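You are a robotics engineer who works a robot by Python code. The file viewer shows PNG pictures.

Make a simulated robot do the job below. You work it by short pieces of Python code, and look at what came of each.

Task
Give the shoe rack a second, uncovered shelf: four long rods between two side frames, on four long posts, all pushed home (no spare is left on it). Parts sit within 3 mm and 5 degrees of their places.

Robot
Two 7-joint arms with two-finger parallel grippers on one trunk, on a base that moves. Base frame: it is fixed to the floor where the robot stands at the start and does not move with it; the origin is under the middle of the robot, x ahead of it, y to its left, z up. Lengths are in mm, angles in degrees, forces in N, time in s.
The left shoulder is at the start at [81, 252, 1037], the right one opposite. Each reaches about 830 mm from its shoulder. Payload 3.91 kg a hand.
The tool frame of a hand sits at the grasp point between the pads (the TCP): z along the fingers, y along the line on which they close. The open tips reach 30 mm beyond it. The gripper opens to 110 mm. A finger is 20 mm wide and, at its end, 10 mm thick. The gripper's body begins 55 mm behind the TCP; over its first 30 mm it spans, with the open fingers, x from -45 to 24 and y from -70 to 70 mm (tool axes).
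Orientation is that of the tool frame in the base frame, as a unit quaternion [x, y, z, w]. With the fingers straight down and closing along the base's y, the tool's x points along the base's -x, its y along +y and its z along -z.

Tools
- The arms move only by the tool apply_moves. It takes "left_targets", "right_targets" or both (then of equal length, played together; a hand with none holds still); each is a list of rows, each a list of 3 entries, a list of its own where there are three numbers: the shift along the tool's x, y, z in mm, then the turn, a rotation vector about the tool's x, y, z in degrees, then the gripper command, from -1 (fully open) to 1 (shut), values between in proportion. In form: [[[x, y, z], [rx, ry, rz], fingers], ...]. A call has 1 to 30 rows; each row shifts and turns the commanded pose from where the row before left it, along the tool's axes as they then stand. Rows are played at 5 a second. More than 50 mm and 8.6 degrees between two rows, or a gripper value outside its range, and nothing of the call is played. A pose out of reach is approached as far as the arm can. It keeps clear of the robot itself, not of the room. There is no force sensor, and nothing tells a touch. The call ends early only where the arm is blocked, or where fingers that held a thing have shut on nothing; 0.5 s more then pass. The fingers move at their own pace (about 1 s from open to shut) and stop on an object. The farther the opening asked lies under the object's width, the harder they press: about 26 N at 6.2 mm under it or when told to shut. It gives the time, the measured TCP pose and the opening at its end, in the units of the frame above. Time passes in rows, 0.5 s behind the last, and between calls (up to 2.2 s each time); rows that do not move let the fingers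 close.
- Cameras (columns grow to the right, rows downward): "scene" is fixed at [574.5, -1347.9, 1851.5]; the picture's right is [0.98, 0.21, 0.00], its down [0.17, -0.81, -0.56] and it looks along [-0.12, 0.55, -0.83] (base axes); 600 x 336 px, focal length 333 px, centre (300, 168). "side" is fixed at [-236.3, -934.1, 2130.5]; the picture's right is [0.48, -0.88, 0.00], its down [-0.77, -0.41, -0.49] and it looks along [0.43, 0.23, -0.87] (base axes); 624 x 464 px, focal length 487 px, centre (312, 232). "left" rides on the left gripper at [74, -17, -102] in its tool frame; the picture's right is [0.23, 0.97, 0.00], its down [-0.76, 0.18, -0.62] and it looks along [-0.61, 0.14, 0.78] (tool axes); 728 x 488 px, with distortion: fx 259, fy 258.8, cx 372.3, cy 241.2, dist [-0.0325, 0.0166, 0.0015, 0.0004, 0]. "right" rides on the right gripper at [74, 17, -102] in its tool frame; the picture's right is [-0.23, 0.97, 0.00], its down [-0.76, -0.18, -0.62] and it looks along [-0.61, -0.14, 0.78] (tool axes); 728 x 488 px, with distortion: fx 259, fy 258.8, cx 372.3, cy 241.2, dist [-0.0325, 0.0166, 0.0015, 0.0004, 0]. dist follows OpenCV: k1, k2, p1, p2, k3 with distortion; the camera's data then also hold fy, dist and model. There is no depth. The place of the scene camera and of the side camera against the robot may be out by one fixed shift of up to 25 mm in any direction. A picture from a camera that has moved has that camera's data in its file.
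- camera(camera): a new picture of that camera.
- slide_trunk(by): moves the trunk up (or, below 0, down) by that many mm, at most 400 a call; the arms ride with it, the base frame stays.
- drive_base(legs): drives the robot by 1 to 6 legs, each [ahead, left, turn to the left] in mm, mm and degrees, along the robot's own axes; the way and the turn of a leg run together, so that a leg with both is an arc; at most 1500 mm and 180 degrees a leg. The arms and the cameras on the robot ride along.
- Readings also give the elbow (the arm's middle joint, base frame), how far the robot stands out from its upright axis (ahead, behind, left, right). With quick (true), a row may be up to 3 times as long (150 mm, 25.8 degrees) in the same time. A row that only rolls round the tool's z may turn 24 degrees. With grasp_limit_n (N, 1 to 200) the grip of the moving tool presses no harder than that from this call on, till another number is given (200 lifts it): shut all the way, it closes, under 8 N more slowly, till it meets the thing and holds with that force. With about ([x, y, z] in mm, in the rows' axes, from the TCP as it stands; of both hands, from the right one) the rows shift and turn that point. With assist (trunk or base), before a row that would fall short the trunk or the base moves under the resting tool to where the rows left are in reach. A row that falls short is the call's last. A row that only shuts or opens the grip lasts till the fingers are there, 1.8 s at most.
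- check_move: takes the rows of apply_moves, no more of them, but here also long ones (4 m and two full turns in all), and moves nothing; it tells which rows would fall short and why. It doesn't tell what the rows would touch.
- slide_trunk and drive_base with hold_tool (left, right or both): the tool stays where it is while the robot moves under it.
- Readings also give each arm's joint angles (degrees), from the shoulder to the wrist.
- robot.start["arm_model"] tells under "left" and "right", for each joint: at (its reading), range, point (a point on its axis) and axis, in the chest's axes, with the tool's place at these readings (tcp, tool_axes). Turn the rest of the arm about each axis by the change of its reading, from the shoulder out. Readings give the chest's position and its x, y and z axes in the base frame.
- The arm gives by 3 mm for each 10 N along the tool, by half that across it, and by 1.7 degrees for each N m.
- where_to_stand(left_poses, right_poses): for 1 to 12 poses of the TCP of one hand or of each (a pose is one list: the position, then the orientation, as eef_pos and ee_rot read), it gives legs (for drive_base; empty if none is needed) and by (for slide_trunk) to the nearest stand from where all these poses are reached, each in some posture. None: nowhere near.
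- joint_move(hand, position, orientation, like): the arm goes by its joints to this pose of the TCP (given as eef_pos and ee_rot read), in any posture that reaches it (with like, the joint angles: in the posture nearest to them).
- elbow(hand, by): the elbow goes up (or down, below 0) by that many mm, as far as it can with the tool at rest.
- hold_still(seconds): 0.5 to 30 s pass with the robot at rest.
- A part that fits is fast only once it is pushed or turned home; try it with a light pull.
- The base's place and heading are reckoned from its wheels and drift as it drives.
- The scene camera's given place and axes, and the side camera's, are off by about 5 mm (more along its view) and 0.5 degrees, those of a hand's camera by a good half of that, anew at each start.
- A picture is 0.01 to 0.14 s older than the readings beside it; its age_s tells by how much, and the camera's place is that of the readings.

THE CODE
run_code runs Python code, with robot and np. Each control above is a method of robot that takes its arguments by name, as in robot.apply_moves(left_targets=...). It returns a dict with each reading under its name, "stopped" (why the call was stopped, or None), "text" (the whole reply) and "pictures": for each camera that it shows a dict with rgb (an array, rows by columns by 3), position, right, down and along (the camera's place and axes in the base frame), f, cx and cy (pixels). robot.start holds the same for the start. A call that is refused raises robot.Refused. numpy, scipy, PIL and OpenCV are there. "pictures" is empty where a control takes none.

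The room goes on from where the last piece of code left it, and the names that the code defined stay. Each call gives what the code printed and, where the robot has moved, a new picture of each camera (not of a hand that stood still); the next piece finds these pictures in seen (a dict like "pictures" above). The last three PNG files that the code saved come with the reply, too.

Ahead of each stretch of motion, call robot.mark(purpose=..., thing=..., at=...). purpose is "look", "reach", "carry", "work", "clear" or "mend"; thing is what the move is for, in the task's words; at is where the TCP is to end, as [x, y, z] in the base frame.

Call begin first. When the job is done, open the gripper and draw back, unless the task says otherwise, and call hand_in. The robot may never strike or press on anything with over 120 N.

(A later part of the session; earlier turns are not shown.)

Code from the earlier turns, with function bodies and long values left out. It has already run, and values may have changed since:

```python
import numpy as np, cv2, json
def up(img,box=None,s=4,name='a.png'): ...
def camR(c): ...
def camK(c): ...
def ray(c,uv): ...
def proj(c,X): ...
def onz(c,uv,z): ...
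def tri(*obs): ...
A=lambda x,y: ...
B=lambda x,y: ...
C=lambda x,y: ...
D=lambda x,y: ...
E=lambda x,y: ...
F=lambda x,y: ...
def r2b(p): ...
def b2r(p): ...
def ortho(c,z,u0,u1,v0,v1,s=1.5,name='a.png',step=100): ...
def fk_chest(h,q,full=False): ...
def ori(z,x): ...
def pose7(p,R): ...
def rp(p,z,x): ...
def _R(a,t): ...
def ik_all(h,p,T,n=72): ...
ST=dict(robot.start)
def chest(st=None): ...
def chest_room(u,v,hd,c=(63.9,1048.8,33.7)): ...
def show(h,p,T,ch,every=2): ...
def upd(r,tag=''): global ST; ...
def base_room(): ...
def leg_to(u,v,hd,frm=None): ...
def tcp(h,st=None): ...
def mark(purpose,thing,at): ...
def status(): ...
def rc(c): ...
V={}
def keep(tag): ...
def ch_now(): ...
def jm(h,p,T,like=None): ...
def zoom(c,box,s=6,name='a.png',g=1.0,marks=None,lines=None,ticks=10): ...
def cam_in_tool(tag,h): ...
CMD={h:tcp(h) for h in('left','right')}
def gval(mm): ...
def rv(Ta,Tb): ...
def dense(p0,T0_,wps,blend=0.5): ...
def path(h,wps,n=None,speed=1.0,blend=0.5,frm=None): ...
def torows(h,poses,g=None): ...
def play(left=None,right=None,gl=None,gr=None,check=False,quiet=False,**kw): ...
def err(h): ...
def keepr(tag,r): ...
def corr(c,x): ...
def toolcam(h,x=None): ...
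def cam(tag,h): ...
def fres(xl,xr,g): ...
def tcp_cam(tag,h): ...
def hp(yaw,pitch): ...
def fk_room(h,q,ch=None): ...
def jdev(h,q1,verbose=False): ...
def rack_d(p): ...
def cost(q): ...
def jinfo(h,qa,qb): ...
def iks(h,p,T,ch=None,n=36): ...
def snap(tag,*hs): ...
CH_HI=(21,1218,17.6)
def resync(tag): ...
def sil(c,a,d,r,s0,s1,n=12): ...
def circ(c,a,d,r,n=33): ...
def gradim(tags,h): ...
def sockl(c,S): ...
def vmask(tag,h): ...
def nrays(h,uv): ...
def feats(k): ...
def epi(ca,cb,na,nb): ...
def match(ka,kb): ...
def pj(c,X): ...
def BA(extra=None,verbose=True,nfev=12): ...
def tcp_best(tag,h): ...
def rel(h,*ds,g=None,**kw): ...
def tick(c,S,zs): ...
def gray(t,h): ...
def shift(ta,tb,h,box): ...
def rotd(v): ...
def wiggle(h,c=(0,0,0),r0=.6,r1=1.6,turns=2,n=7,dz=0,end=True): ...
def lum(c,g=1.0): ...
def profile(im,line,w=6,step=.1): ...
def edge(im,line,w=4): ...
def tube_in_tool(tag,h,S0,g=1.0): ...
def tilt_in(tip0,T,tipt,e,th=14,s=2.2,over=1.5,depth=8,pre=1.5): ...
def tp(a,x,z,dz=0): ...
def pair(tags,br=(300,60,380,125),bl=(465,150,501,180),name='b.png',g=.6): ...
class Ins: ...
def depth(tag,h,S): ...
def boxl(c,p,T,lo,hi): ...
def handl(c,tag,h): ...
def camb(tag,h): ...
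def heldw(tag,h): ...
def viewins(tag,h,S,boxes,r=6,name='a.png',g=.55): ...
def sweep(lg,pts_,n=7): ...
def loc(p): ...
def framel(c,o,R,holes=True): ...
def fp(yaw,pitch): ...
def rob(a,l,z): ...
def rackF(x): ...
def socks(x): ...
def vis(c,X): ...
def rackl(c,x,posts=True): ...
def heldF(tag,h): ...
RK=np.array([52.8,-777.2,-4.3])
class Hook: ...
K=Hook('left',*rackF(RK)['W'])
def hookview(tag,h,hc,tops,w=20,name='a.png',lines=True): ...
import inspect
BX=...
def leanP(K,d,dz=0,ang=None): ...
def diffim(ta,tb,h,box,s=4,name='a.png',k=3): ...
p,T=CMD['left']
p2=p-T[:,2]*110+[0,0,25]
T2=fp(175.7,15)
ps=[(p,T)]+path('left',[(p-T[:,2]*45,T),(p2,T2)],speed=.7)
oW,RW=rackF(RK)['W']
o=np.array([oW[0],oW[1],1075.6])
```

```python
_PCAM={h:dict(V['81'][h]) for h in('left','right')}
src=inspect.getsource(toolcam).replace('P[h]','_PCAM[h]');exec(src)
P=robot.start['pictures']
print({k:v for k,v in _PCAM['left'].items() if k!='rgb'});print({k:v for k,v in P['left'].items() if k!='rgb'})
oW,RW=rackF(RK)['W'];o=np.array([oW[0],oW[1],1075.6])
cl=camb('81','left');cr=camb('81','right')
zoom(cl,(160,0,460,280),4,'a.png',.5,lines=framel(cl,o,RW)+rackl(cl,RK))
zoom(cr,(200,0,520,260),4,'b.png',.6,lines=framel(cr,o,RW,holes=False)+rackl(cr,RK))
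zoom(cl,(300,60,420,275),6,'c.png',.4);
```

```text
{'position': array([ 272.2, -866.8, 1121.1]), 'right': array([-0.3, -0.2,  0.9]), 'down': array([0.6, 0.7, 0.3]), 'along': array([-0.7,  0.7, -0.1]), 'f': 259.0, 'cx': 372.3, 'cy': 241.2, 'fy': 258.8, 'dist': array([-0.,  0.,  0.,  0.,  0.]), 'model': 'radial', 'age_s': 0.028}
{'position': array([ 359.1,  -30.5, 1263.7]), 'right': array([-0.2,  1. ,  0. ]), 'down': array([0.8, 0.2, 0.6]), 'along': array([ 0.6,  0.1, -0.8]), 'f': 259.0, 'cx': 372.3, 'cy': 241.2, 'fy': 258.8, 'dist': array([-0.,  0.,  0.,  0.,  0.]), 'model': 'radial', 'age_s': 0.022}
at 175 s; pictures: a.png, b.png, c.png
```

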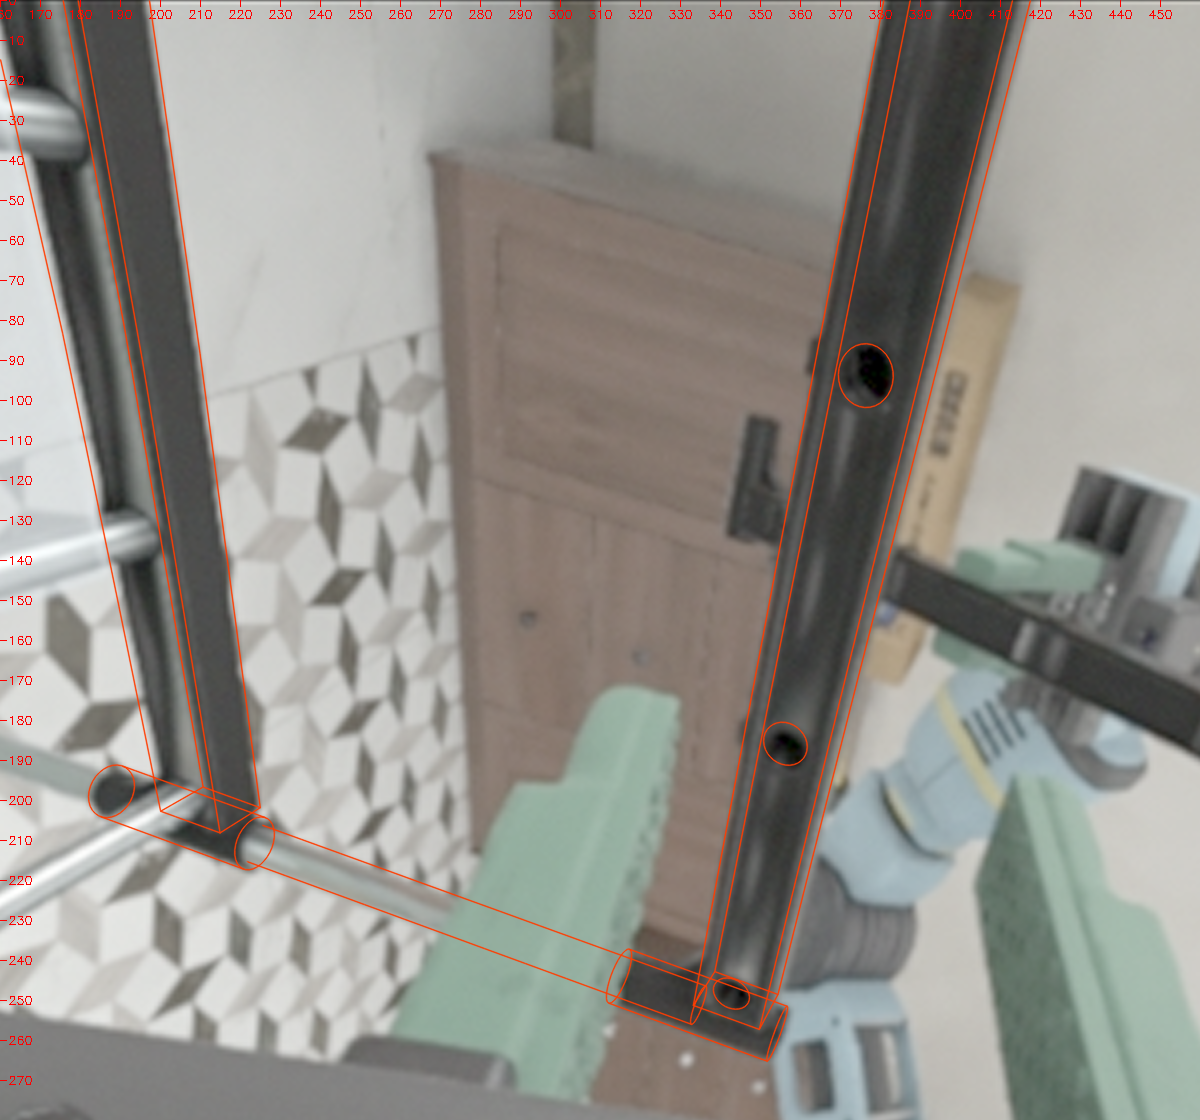

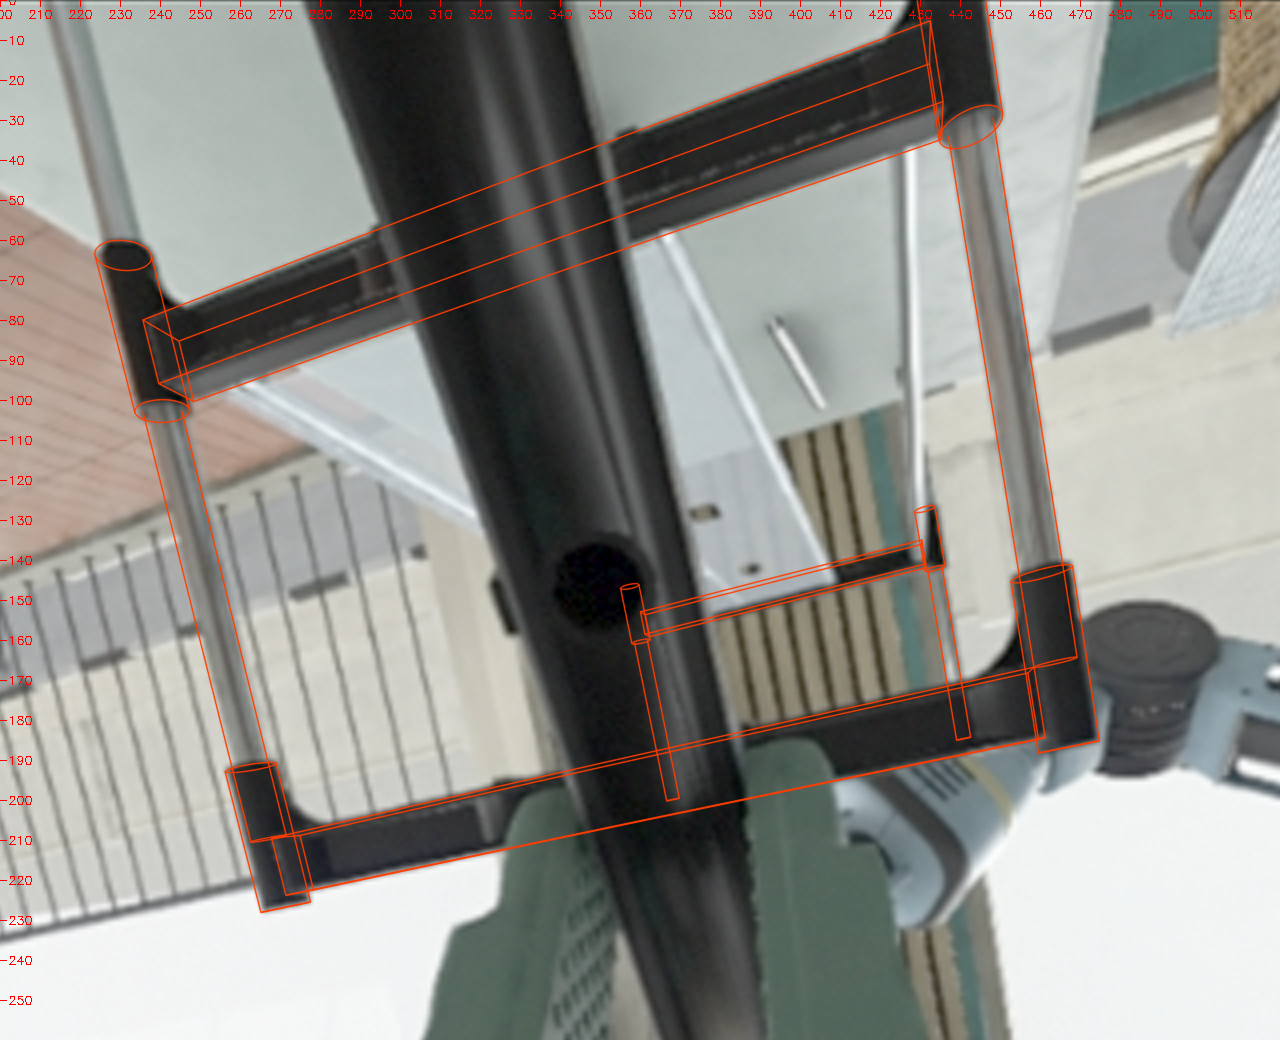

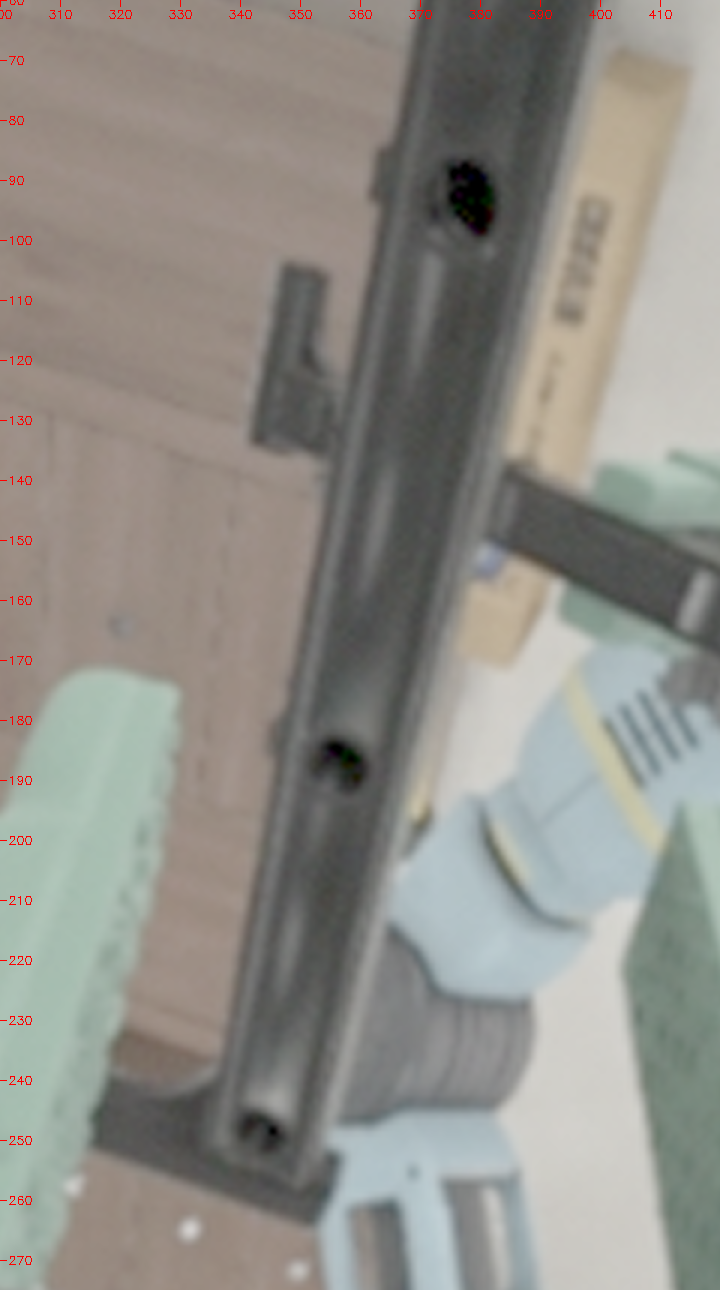

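```python
def at_now(p,T,stand):
    "pose that, after driving to stand, becomes (p,T)"
    u0,v0,h0=base_room();Rz=_R(2,np.radians(h0-stand[2]));return (np.array([u0,v0,0])+Rz@(np.array(p,float)-[stand[0],stand[1],0]),Rz@T)
SE_=(560,-250,-93)
KE=Hook('right',*rackF(RK)['E']);print(KE(28,-10,3)[0],KE(0,-6.5,-25)[0])
ch=chest_room(*SE_,CH_HI)
show('right',*KE(28,-10,3),ch);show('right',*KE(0,-6.5,-25),ch);show('left',np.array([880,-775,1105.]),hp(181,30),ch)
pr=at_now((655,-770,1195),fp(-10,28),SE_);pl=at_now((885,-740,1160),hp(185,30),SE_);print(pr[0],pl[0])
R_=path('right',[(np.array([-90,-700,1195.]),fp(-15,28)),pr]);L_=path('left',[(np.array([330,-760,1160.]),rotd([0,0,0])@hp(180,25)@_R(2,np.radians(0))),pl],n=len(R_))
print(len(R_))
for (a,A),(b,B) in zip(R_,L_): print(np.round(a),np.round(a+A@[141,-36,25]),np.round(a+A@[-141,-36,25]),np.round(b),np.round(b+B@[97,-17,-110]))
play(left=L_,right=R_,check=True);
```

```text
[ 675.8 -824.4 1115. ] [ 651.5 -822.6 1076.3]
right [ 675.8 -824.4 1115. ] n 29
    20 [ 76. -14. -23.  65.  64. -81.  44.] elbow [ 381. -568. 1065.]
    20 [  76.  -14.  -23.   65. -116.   81. -136.] elbow [ 381. -568. 1065.]
    40 [ 81.  -5. -40.  65.  79. -70.  48.] elbow [ 338. -584. 1085.]
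    40 [  81.   -5.  -40.   65. -101.   70. -132.] elbow [ 338. -584. 1085.]
    60 [ 89.   2. -57.  65.  96. -59.  48.] elbow [ 303. -598. 1119.]
    60 [  89.    2.  -57.   65.  -84.   59. -132.] elbow [ 303. -598. 1119.]
    80 [ 98.   6. -74.  65. 115. -48.  45.] elbow [ 281. -607. 1164.]
    80 [  98.    6.  -74.   65.  -65.   48. -135.] elbow [ 281. -607. 1164.]
    100 [108.   7. -93.  65. 138. -39.  35.] elbow [ 276. -610. 1215.]
    100 [ 108.    7.  -93.   65.  -42.   39. -145.] elbow [ 276. -610. 1215.]
    120 [ 118.    5. -111.   65.  -12.   34. -161.] elbow [ 286. -606. 1264.]
right [ 651.5 -822.6 1076.3] n 30
    0 [ 60. -16.  -9.  66.  78. -74.  21.] elbow [ 392. -519.  998.]
    0 [  60.  -16.   -9.   66. -102.   74. -159.] elbow [ 392. -519.  998.]
    20 [ 63.  -7. -26.  66.  94. -63.  22.] elbow [ 344. -534. 1001.]
    20 [  63.   -7.  -26.   66.  -86.   63. -158.] elbow [ 344. -534. 1001.]
    40 [ 69.   2. -43.  66. 113. -52.  19.] elbow [ 300. -552. 1022.]
    40 [  69.    2.  -43.   66.  -67.   52. -161.] elbow [ 300. -552. 1022.]
    60 [ 77.   9. -60.  66. 135. -43.  10.] elbow [ 267. -570. 1057.]
    60 [  77.    9.  -60.   66.  -45.   43. -170.] elbow [ 267. -570. 1057.]
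    80 [ 87.  12. -79.  66. 163. -37.  -5.] elbow [ 249. -587. 1101.]
    100 [ 98.  12. -99.  66.  15.  37. 156.] elbow [ 247. -600. 1151.]
    120 [ 108.    9. -118.   66. -136.  -42.  -39.] elbow [ 263. -608. 1199.]
    120 [ 108.    9. -118.   66.   44.   42.  141.] elbow [ 263. -608. 1199.]
left [ 880. -775. 1105.] n 34
    20 [  60.   40.   -1.   81.  102. -108.  -59.] elbow [1013. -508. 1043.]
    20 [ 60.  40.  -1.  81. -78. 108. 121.] elbow [1013. -508. 1043.]
    40 [ 63.  52. -19.  81. 116. -96. -64.] elbow [1058. -487. 1084.]
    40 [ 63.  52. -19.  81. -64.  96. 116.] elbow [1058. -487. 1084.]
    60 [ 75.  63. -45.  81. 131. -84. -71.] elbow [1088. -473. 1139.]
    60 [ 75.  63. -45.  81. -49.  84. 109.] elbow [1088. -473. 1139.]
    80 [103.  68. -86.  81. 147. -75. -82.] elbow [1100. -469. 1202.]
    80 [103.  68. -86.  81. -33.  75.  98.] elbow [1100. -469. 1202.]
    100 [ 133.   65. -129.   81.  -14.   70.   86.] elbow [1092. -474. 1266.]
    100 [-47. 115.  51.  81. -14.  70.  86.] elbow [1092. -474. 1266.]
    120 [-32. 126.  23.  81.   6.  69.  71.] elbow [1064. -490. 1322.]
[ 248.1 -740.  1195. ] [ 479.9 -730.2 1160. ]
21
[-144. -704. 1109.] [-197. -722.  972.] [ -63. -765. 1216.] [ 180. -787. 1111.] [ 285. -890. 1118.]
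[-139. -704. 1116.] [-189. -703.  977.] [ -66. -781. 1218.] [ 190. -785. 1114.] [ 299. -885. 1113.]
[-135. -704. 1124.] [-180. -684.  985.] [ -69. -797. 1218.] [ 200. -783. 1117.] [ 313. -878. 1109.]
[-130. -703. 1131.] [-170. -665.  994.] [ -74. -810. 1216.] [ 210. -781. 1121.] [ 327. -871. 1105.]
[-125. -703. 1138.] [-158. -647. 1006.] [ -79. -822. 1212.] [ 220. -780. 1124.] [ 341. -862. 1101.]
[-121. -703. 1146.] [-146. -630. 1020.] [ -85. -832. 1207.] [ 230. -778. 1127.] [ 354. -853. 1098.]
[-116. -702. 1153.] [-132. -615. 1035.] [ -91. -840. 1200.] [ 240. -776. 1131.] [ 367. -844. 1096.]
[-111. -702. 1161.] [-118. -601. 1053.] [ -97. -845. 1193.] [ 251. -774. 1134.] [ 380. -834. 1095.]
[-106. -701. 1168.] [-103. -589. 1072.] [-103. -848. 1184.] [ 261. -772. 1137.] [ 393. -823. 1095.]
[ -98. -702. 1175.] [ -84. -580. 1092.] [-105. -849. 1174.] [ 271. -771. 1140.] [ 405. -812. 1095.]
[ -84. -703. 1181.] [ -60. -574. 1112.] [-101. -848. 1163.] [ 281. -769. 1144.] [ 417. -800. 1097.]
[ -66. -704. 1185.] [ -30. -571. 1132.] [ -92. -845. 1151.] [ 291. -767. 1147.] [ 429. -789. 1099.]
[ -42. -706. 1189.] [  -1. -572. 1146.] [ -74. -844. 1146.] [ 301. -765. 1150.] [ 440. -777. 1103.]
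[ -14. -709. 1192.] [  27. -574. 1148.] [ -46. -847. 1148.] [ 311. -763. 1154.] [ 451. -765. 1107.]
[  19. -713. 1194.] [  60. -578. 1150.] [ -13. -851. 1150.] [ 325. -761. 1156.] [ 466. -753. 1112.]
[  56. -717. 1195.] [  98. -582. 1151.] [  25. -855. 1151.] [ 344. -757. 1158.] [ 485. -740. 1117.]
[  98. -722. 1195.] [ 140. -587. 1151.] [  67. -860. 1151.] [ 369. -752. 1159.] [ 510. -735. 1121.]
[ 141. -727. 1195.] [ 183. -593. 1151.] [ 110. -865. 1151.] [ 398. -747. 1160.] [ 540. -730. 1124.]
[ 184. -732. 1195.] [ 225. -598. 1151.] [ 152. -870. 1151.] [ 431. -740. 1160.] [ 573. -723. 1127.]
[ 227. -738. 1195.] [ 268. -603. 1151.] [ 195. -875. 1151.] [ 463. -733. 1160.] [ 607. -716. 1130.]
[ 248. -740. 1195.] [ 290. -605. 1151.] [ 217. -878. 1151.] [ 480. -730. 1160.] [ 624. -713. 1131.]
every row is in reach
at 175 s; pictures: scene, side
```

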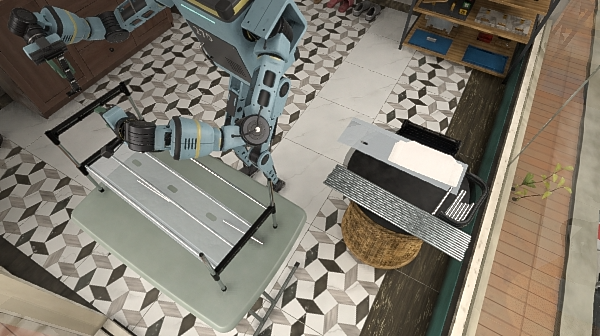

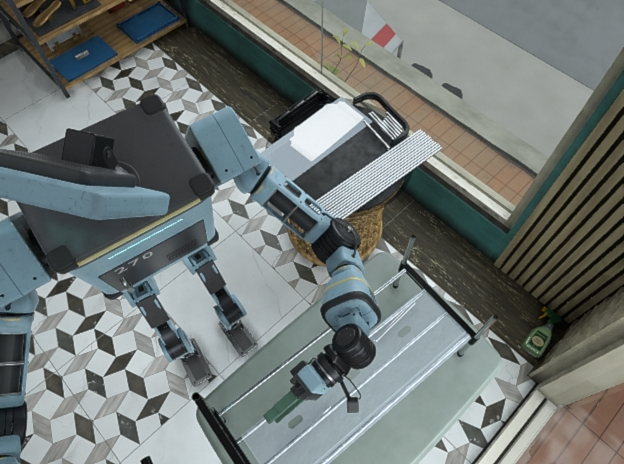

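```python
mark('carry','second side frame to the east long posts',KE(28,-10,3)[0])
play(left=L_,right=R_)
lg=leg_to(*SE_);print(lg)
sweep(lg,[b2r(ST['right_elbow']),tcp('right')[0]-190*tcp('right')[1][:,2],tcp('right')[0],tcp('left')[0],b2r(ST['left_elbow'])])
```

```text
left t 179.5 at [ 478.6 -729.7 1161. ] err [-1.3  0.5  1. ] rot [0.17, 0.29, -0.36] gap 45.1 q [ 75.  71. -41.  91. 134. -81. -63.] elb [ 729. -446. 1166.]
right t 179.5 at [ 248.1 -741.1 1194.6] err [-0.  -1.1 -0.4] rot [-0.44, 0.08, 0.28] gap 21.2 q [ 83.   3. -42.  87.  76. -71.  72.] elb [ -97. -527. 1099.]
[1.4681027299715674, 363.1048529640326, 5.0]
[ 199. -214.] [[-97, -527, 1099], [86, -698, 1284], [248, -741, 1195], [479, -730, 1161], [729, -446, 1166]]
[ 259. -222.] [[-32, -539, 1099], [153, -708, 1284], [316, -749, 1195], [546, -734, 1161], [792, -447, 1166]]
[ 319. -229.] [[33, -551, 1099], [220, -716, 1284], [383, -755, 1195], [613, -737, 1161], [855, -446, 1166]]
[ 379. -236.] [[97, -562, 1099], [287, -724, 1284], [451, -761, 1195], [681, -739, 1161], [919, -445, 1166]]
[ 439. -241.] [[162, -571, 1099], [355, -731, 1284], [519, -765, 1195], [749, -740, 1161], [982, -443, 1166]]
[ 500. -246.] [[228, -580, 1099], [422, -737, 1284], [587, -769, 1195], [816, -740, 1161], [1045, -440, 1166]]
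[ 560. -250.] [[293, -588, 1099], [490, -742, 1284], [655, -771, 1195], [884, -740, 1161], [1108, -436, 1166]]
at 180 s; pictures: scene, right, left, side
```

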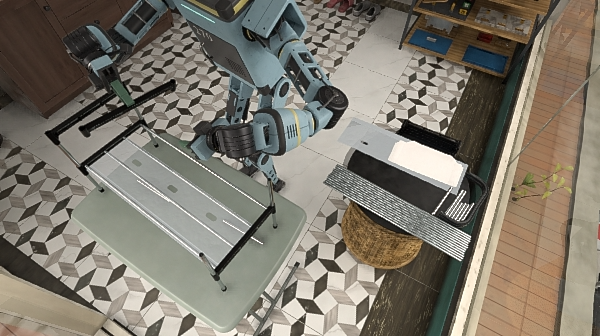

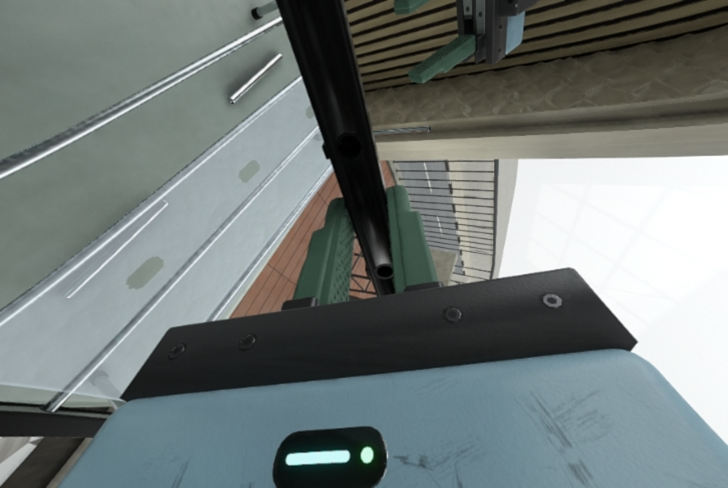

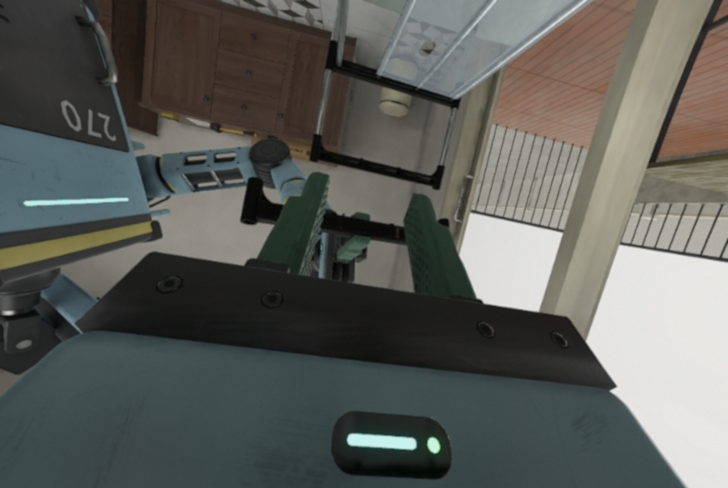

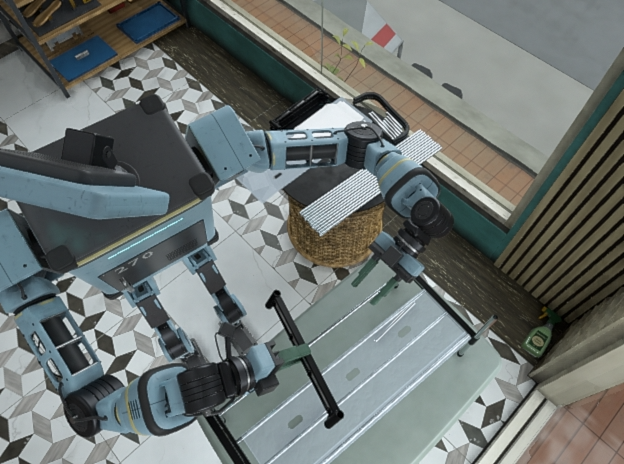

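```python
snap('82','left','right','scene','side');status()
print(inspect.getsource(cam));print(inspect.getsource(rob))
hist=[(k,np.round(b2r(np.r_[v['st']['base_pos'][:2],0])[:2]) if 'base_pos' in v['st'] else None) for k,v in V.items() if 'st' in v][:3];print(hist,list(ST.keys()))
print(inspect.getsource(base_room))
for n,box,s in(('scene',(150,0,480,280),4),('side',(60,60,450,420),3)):
    c=cam('82',n);ls=[]
    for z in(0,585): ls.append(proj(c,np.array([rob(a,l,z) for a,l in((150,150),(150,-150),(-150,-150),(-150,150),(150,150))])))
    ls.append(proj(c,np.array([[610,-56,585],[610,124,585.]])))
    zoom(c,box,s,'a.png' if n=='scene' else 'b.png',.8,lines=ls,ticks=20)
```

```text
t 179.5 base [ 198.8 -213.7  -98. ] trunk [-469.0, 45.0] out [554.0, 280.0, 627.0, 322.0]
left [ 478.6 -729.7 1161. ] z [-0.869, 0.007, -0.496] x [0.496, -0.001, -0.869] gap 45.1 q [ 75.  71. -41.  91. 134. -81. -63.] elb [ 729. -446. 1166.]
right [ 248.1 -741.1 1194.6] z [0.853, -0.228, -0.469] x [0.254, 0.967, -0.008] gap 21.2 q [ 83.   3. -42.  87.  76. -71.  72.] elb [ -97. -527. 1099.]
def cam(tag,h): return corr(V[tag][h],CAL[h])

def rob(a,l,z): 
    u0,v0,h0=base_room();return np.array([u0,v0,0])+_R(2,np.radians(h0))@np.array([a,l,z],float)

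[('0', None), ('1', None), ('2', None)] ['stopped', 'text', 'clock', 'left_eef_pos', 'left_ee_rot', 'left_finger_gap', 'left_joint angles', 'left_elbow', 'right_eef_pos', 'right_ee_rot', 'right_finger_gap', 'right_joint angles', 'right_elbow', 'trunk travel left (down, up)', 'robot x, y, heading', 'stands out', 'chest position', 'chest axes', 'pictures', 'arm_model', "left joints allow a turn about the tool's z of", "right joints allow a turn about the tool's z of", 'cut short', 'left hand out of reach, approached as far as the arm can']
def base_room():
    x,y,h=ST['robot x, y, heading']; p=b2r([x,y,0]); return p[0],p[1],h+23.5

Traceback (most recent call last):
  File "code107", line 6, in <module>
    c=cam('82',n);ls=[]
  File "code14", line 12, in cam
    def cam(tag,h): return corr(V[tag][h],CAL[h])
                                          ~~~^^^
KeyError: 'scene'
at 180 s; pictures: none, as the robot has not moved
```

```python
last=None
for k,v in V.items():
    if 'st' in v:
        x,y,h=v['st']['robot x, y, heading'];b=np.round(np.r_[b2r([x,y,0])[:2],h+23.5]);tt=v['st']['trunk travel left (down, up)']
        if last is None or np.abs(b-last).max()>3: print(k,b,tt,v['st']['stands out'])
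        last=b
for n,box,s in(('scene',(150,0,480,280),4),('side',(60,60,450,420),3)):
    c=V['82'][n];ls=[]
    for z in(0,585): ls.append(proj(c,np.array([rob(a,l,z) for a,l in((150,150),(150,-150),(-150,-150),(-150,150),(150,150))])))
    ls.append(proj(c,np.array([[610,-56,585],[610,124,585.]])))
    zoom(c,box,s,'a.png' if n=='scene' else 'b.png',.8,lines=ls,ticks=20)
```

```text
0 [ 1. -1. 24.] [-298.0, 216.0] [480.0, 316.0, 325.0, 609.0]
1 [ 378. -135.   -1.] [-298.0, 216.0] [481.0, 316.0, 325.0, 609.0]
7 [375.   3.  -1.] [-298.0, 216.0] [590.0, 316.0, 641.0, 607.0]
13 [ 269. -186.  -92.] [-468.0, 46.0] [593.0, 280.0, 614.0, 608.0]
43 [ 335. -401.  -92.] [-469.0, 46.0] [624.0, 280.0, 556.0, 586.0]
52 [ 317. -183.  -92.] [-468.0, 46.0] [575.0, 280.0, 646.0, 586.0]
61 [509. 320.  -9.] [-468.0, 46.0] [575.0, 280.0, 589.0, 586.0]
71 [ 199. -214.  -98.] [-469.0, 45.0] [552.0, 280.0, 620.0, 605.0]
at 180 s; pictures: a.png, b.png
```

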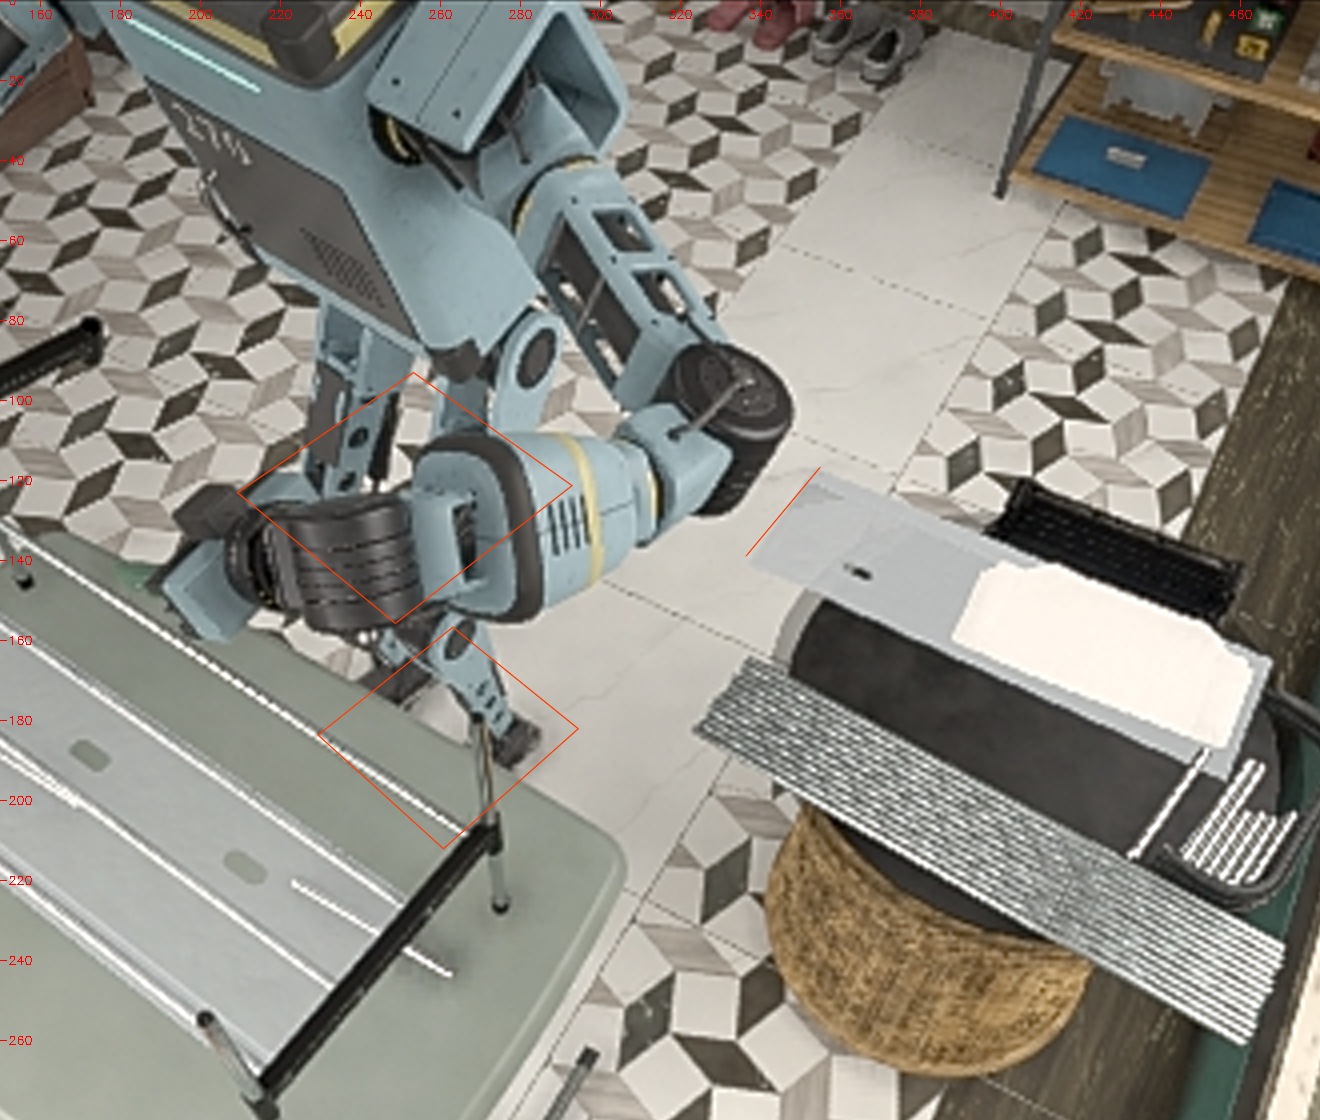

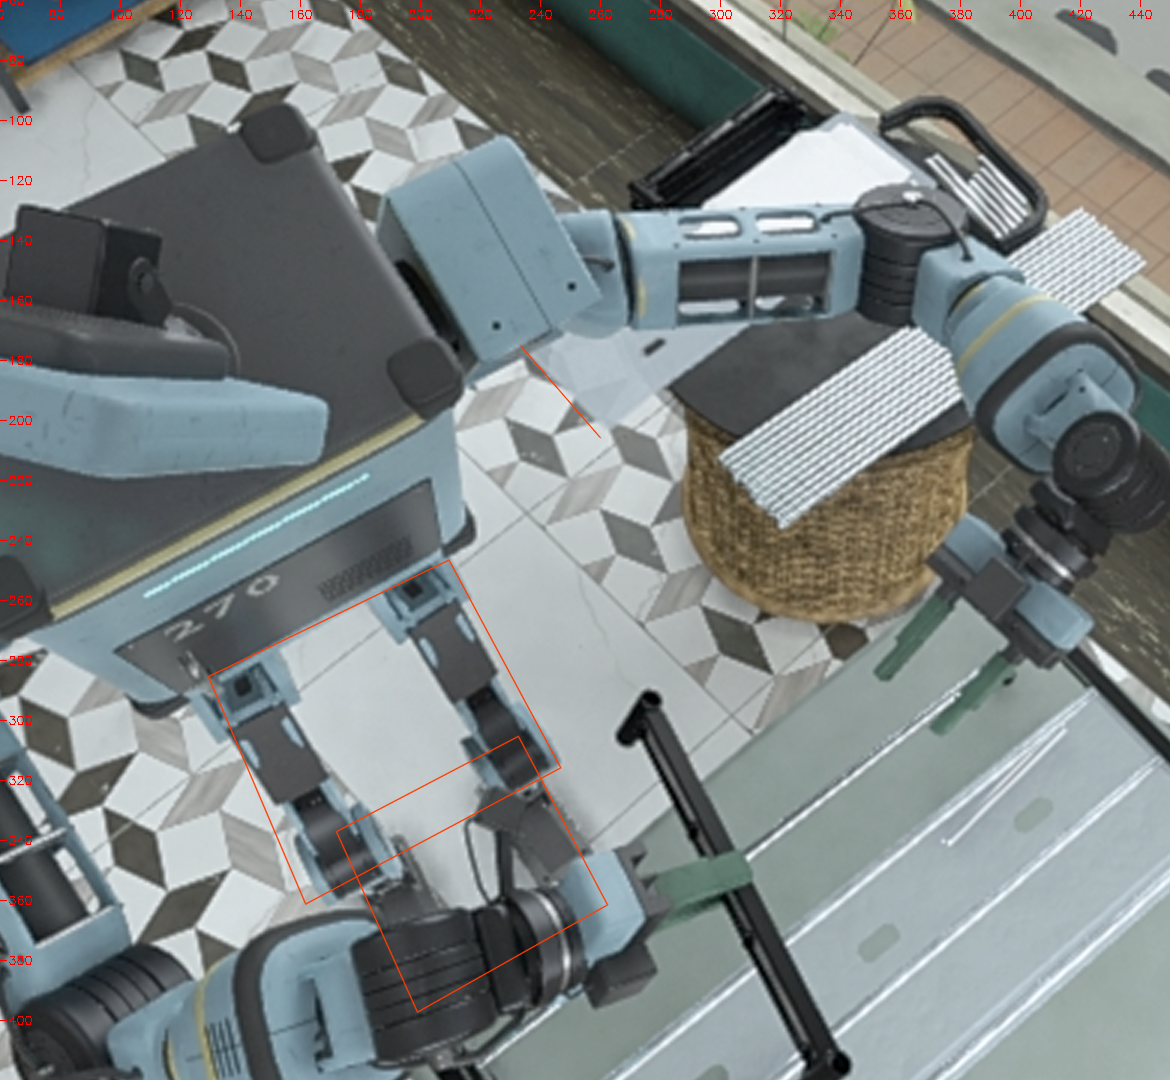

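```python
SE_=(485,-325,-89)
ch=chest_room(*SE_,CH_HI)
show('right',*KE(28,-10,3),ch,4);show('right',*KE(0,-6.5,-25),ch,4);show('left',np.array([880,-775,1105.]),hp(181,30),ch,4)
def segd(p,a,b):
    t=np.clip((p-a)@(b-a)/((b-a)@(b-a)),0,1);return np.linalg.norm(p-a-t*(b-a))
def drive_poses(legs,n=12,frm=None):
    u0,v0,h0=frm or base_room();out=[]
    for lg in legs:
        for s in np.linspace(0,1,n):
            t=np.radians(lg[2])*s;Vm=np.eye(2) if abs(t)<1e-6 else np.array([[np.sin(t),-(1-np.cos(t))],[1-np.cos(t),np.sin(t)]])/t
            o=np.array([u0,v0,0])+_R(2,np.radians(h0))@np.r_[Vm@np.array(lg[:2])*s,0];out.append((o[0],o[1],h0+lg[2]*s))
        u0,v0,h0=out[-1]
    return out
def carried(q,st,frm=None):
    u0,v0,h0=frm or base_room();return np.array([st[0],st[1],0])+_R(2,np.radians(st[2]-h0))@(np.array(q)-[u0,v0,0])
m=(390,-180,-93);legs=[leg_to(*m),leg_to(*SE_,m)];print(legs)
e=b2r(ST['right_elbow']);w=tcp('right')[0]-190*tcp('right')[1][:,2]
print([round(segd(np.array([63,-645,1090.]),carried(e,s),carried(w,s))) for s in drive_poses(legs)])
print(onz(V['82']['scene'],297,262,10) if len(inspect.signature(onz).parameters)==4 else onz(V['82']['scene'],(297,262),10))
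```

```text
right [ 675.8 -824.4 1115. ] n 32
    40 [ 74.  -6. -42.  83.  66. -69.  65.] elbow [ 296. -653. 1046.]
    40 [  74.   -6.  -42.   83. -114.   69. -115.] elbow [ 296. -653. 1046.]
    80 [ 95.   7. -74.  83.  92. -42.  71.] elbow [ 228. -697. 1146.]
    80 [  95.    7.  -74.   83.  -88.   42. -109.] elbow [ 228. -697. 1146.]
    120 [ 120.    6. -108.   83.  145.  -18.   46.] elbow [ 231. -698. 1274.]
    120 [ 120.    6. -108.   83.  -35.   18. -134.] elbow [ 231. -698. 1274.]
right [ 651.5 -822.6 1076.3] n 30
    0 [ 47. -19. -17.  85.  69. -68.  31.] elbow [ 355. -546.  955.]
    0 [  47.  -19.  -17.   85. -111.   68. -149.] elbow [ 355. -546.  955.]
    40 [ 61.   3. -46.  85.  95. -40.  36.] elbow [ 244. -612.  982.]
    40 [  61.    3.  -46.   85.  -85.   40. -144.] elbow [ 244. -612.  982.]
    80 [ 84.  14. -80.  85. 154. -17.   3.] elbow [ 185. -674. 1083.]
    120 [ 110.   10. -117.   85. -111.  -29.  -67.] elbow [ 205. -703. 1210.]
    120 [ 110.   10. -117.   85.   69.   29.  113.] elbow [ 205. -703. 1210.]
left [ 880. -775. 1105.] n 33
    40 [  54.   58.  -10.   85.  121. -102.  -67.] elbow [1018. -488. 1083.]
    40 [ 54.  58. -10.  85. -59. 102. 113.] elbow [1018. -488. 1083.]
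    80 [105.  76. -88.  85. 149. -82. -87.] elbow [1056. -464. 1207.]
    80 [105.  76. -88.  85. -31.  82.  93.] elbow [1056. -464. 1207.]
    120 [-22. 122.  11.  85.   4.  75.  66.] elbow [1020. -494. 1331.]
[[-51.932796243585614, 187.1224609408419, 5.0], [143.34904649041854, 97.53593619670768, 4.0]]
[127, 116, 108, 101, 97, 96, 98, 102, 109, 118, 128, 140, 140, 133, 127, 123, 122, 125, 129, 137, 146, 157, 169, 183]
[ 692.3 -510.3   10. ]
at 180 s; pictures: none, as the robot has not moved
```

```python
r=upd(robot.drive_base(legs=legs));print(r['stopped']);status();resync('83')
cl=camb('83','left');cr=camb('83','right')
zoom(cl,(0,0,728,330),2,'a.png',.7,lines=rackl(cl,RK)+framel(cl,*heldF('83','right'),holes=False),ticks=50)
zoom(cr,(0,0,728,488),2,'b.png',.7,lines=rackl(cr,RK),ticks=50);
```

```text
None
t 183.5 base [ 485.7 -327.9  -88.5] trunk [-470.0, 45.0] out [553.0, 280.0, 627.0, 322.0]
left [ 848.  -787.4 1161.6] z [-0.858, -0.136, -0.496] x [0.489, 0.08, -0.868] gap 45.1 q [ 75.  70. -41.  91. 134. -81. -63.] elb [1049. -470. 1164.]
right [ 619.4 -834.7 1195.2] z [0.878, -0.088, -0.47] x [0.097, 0.995, -0.006] gap 21.2 q [ 83.   3. -42.  87.  76. -71.  72.] elb [ 249. -680. 1101.]
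at 184 s; pictures: scene, right, left, side, a.png, b.png
```

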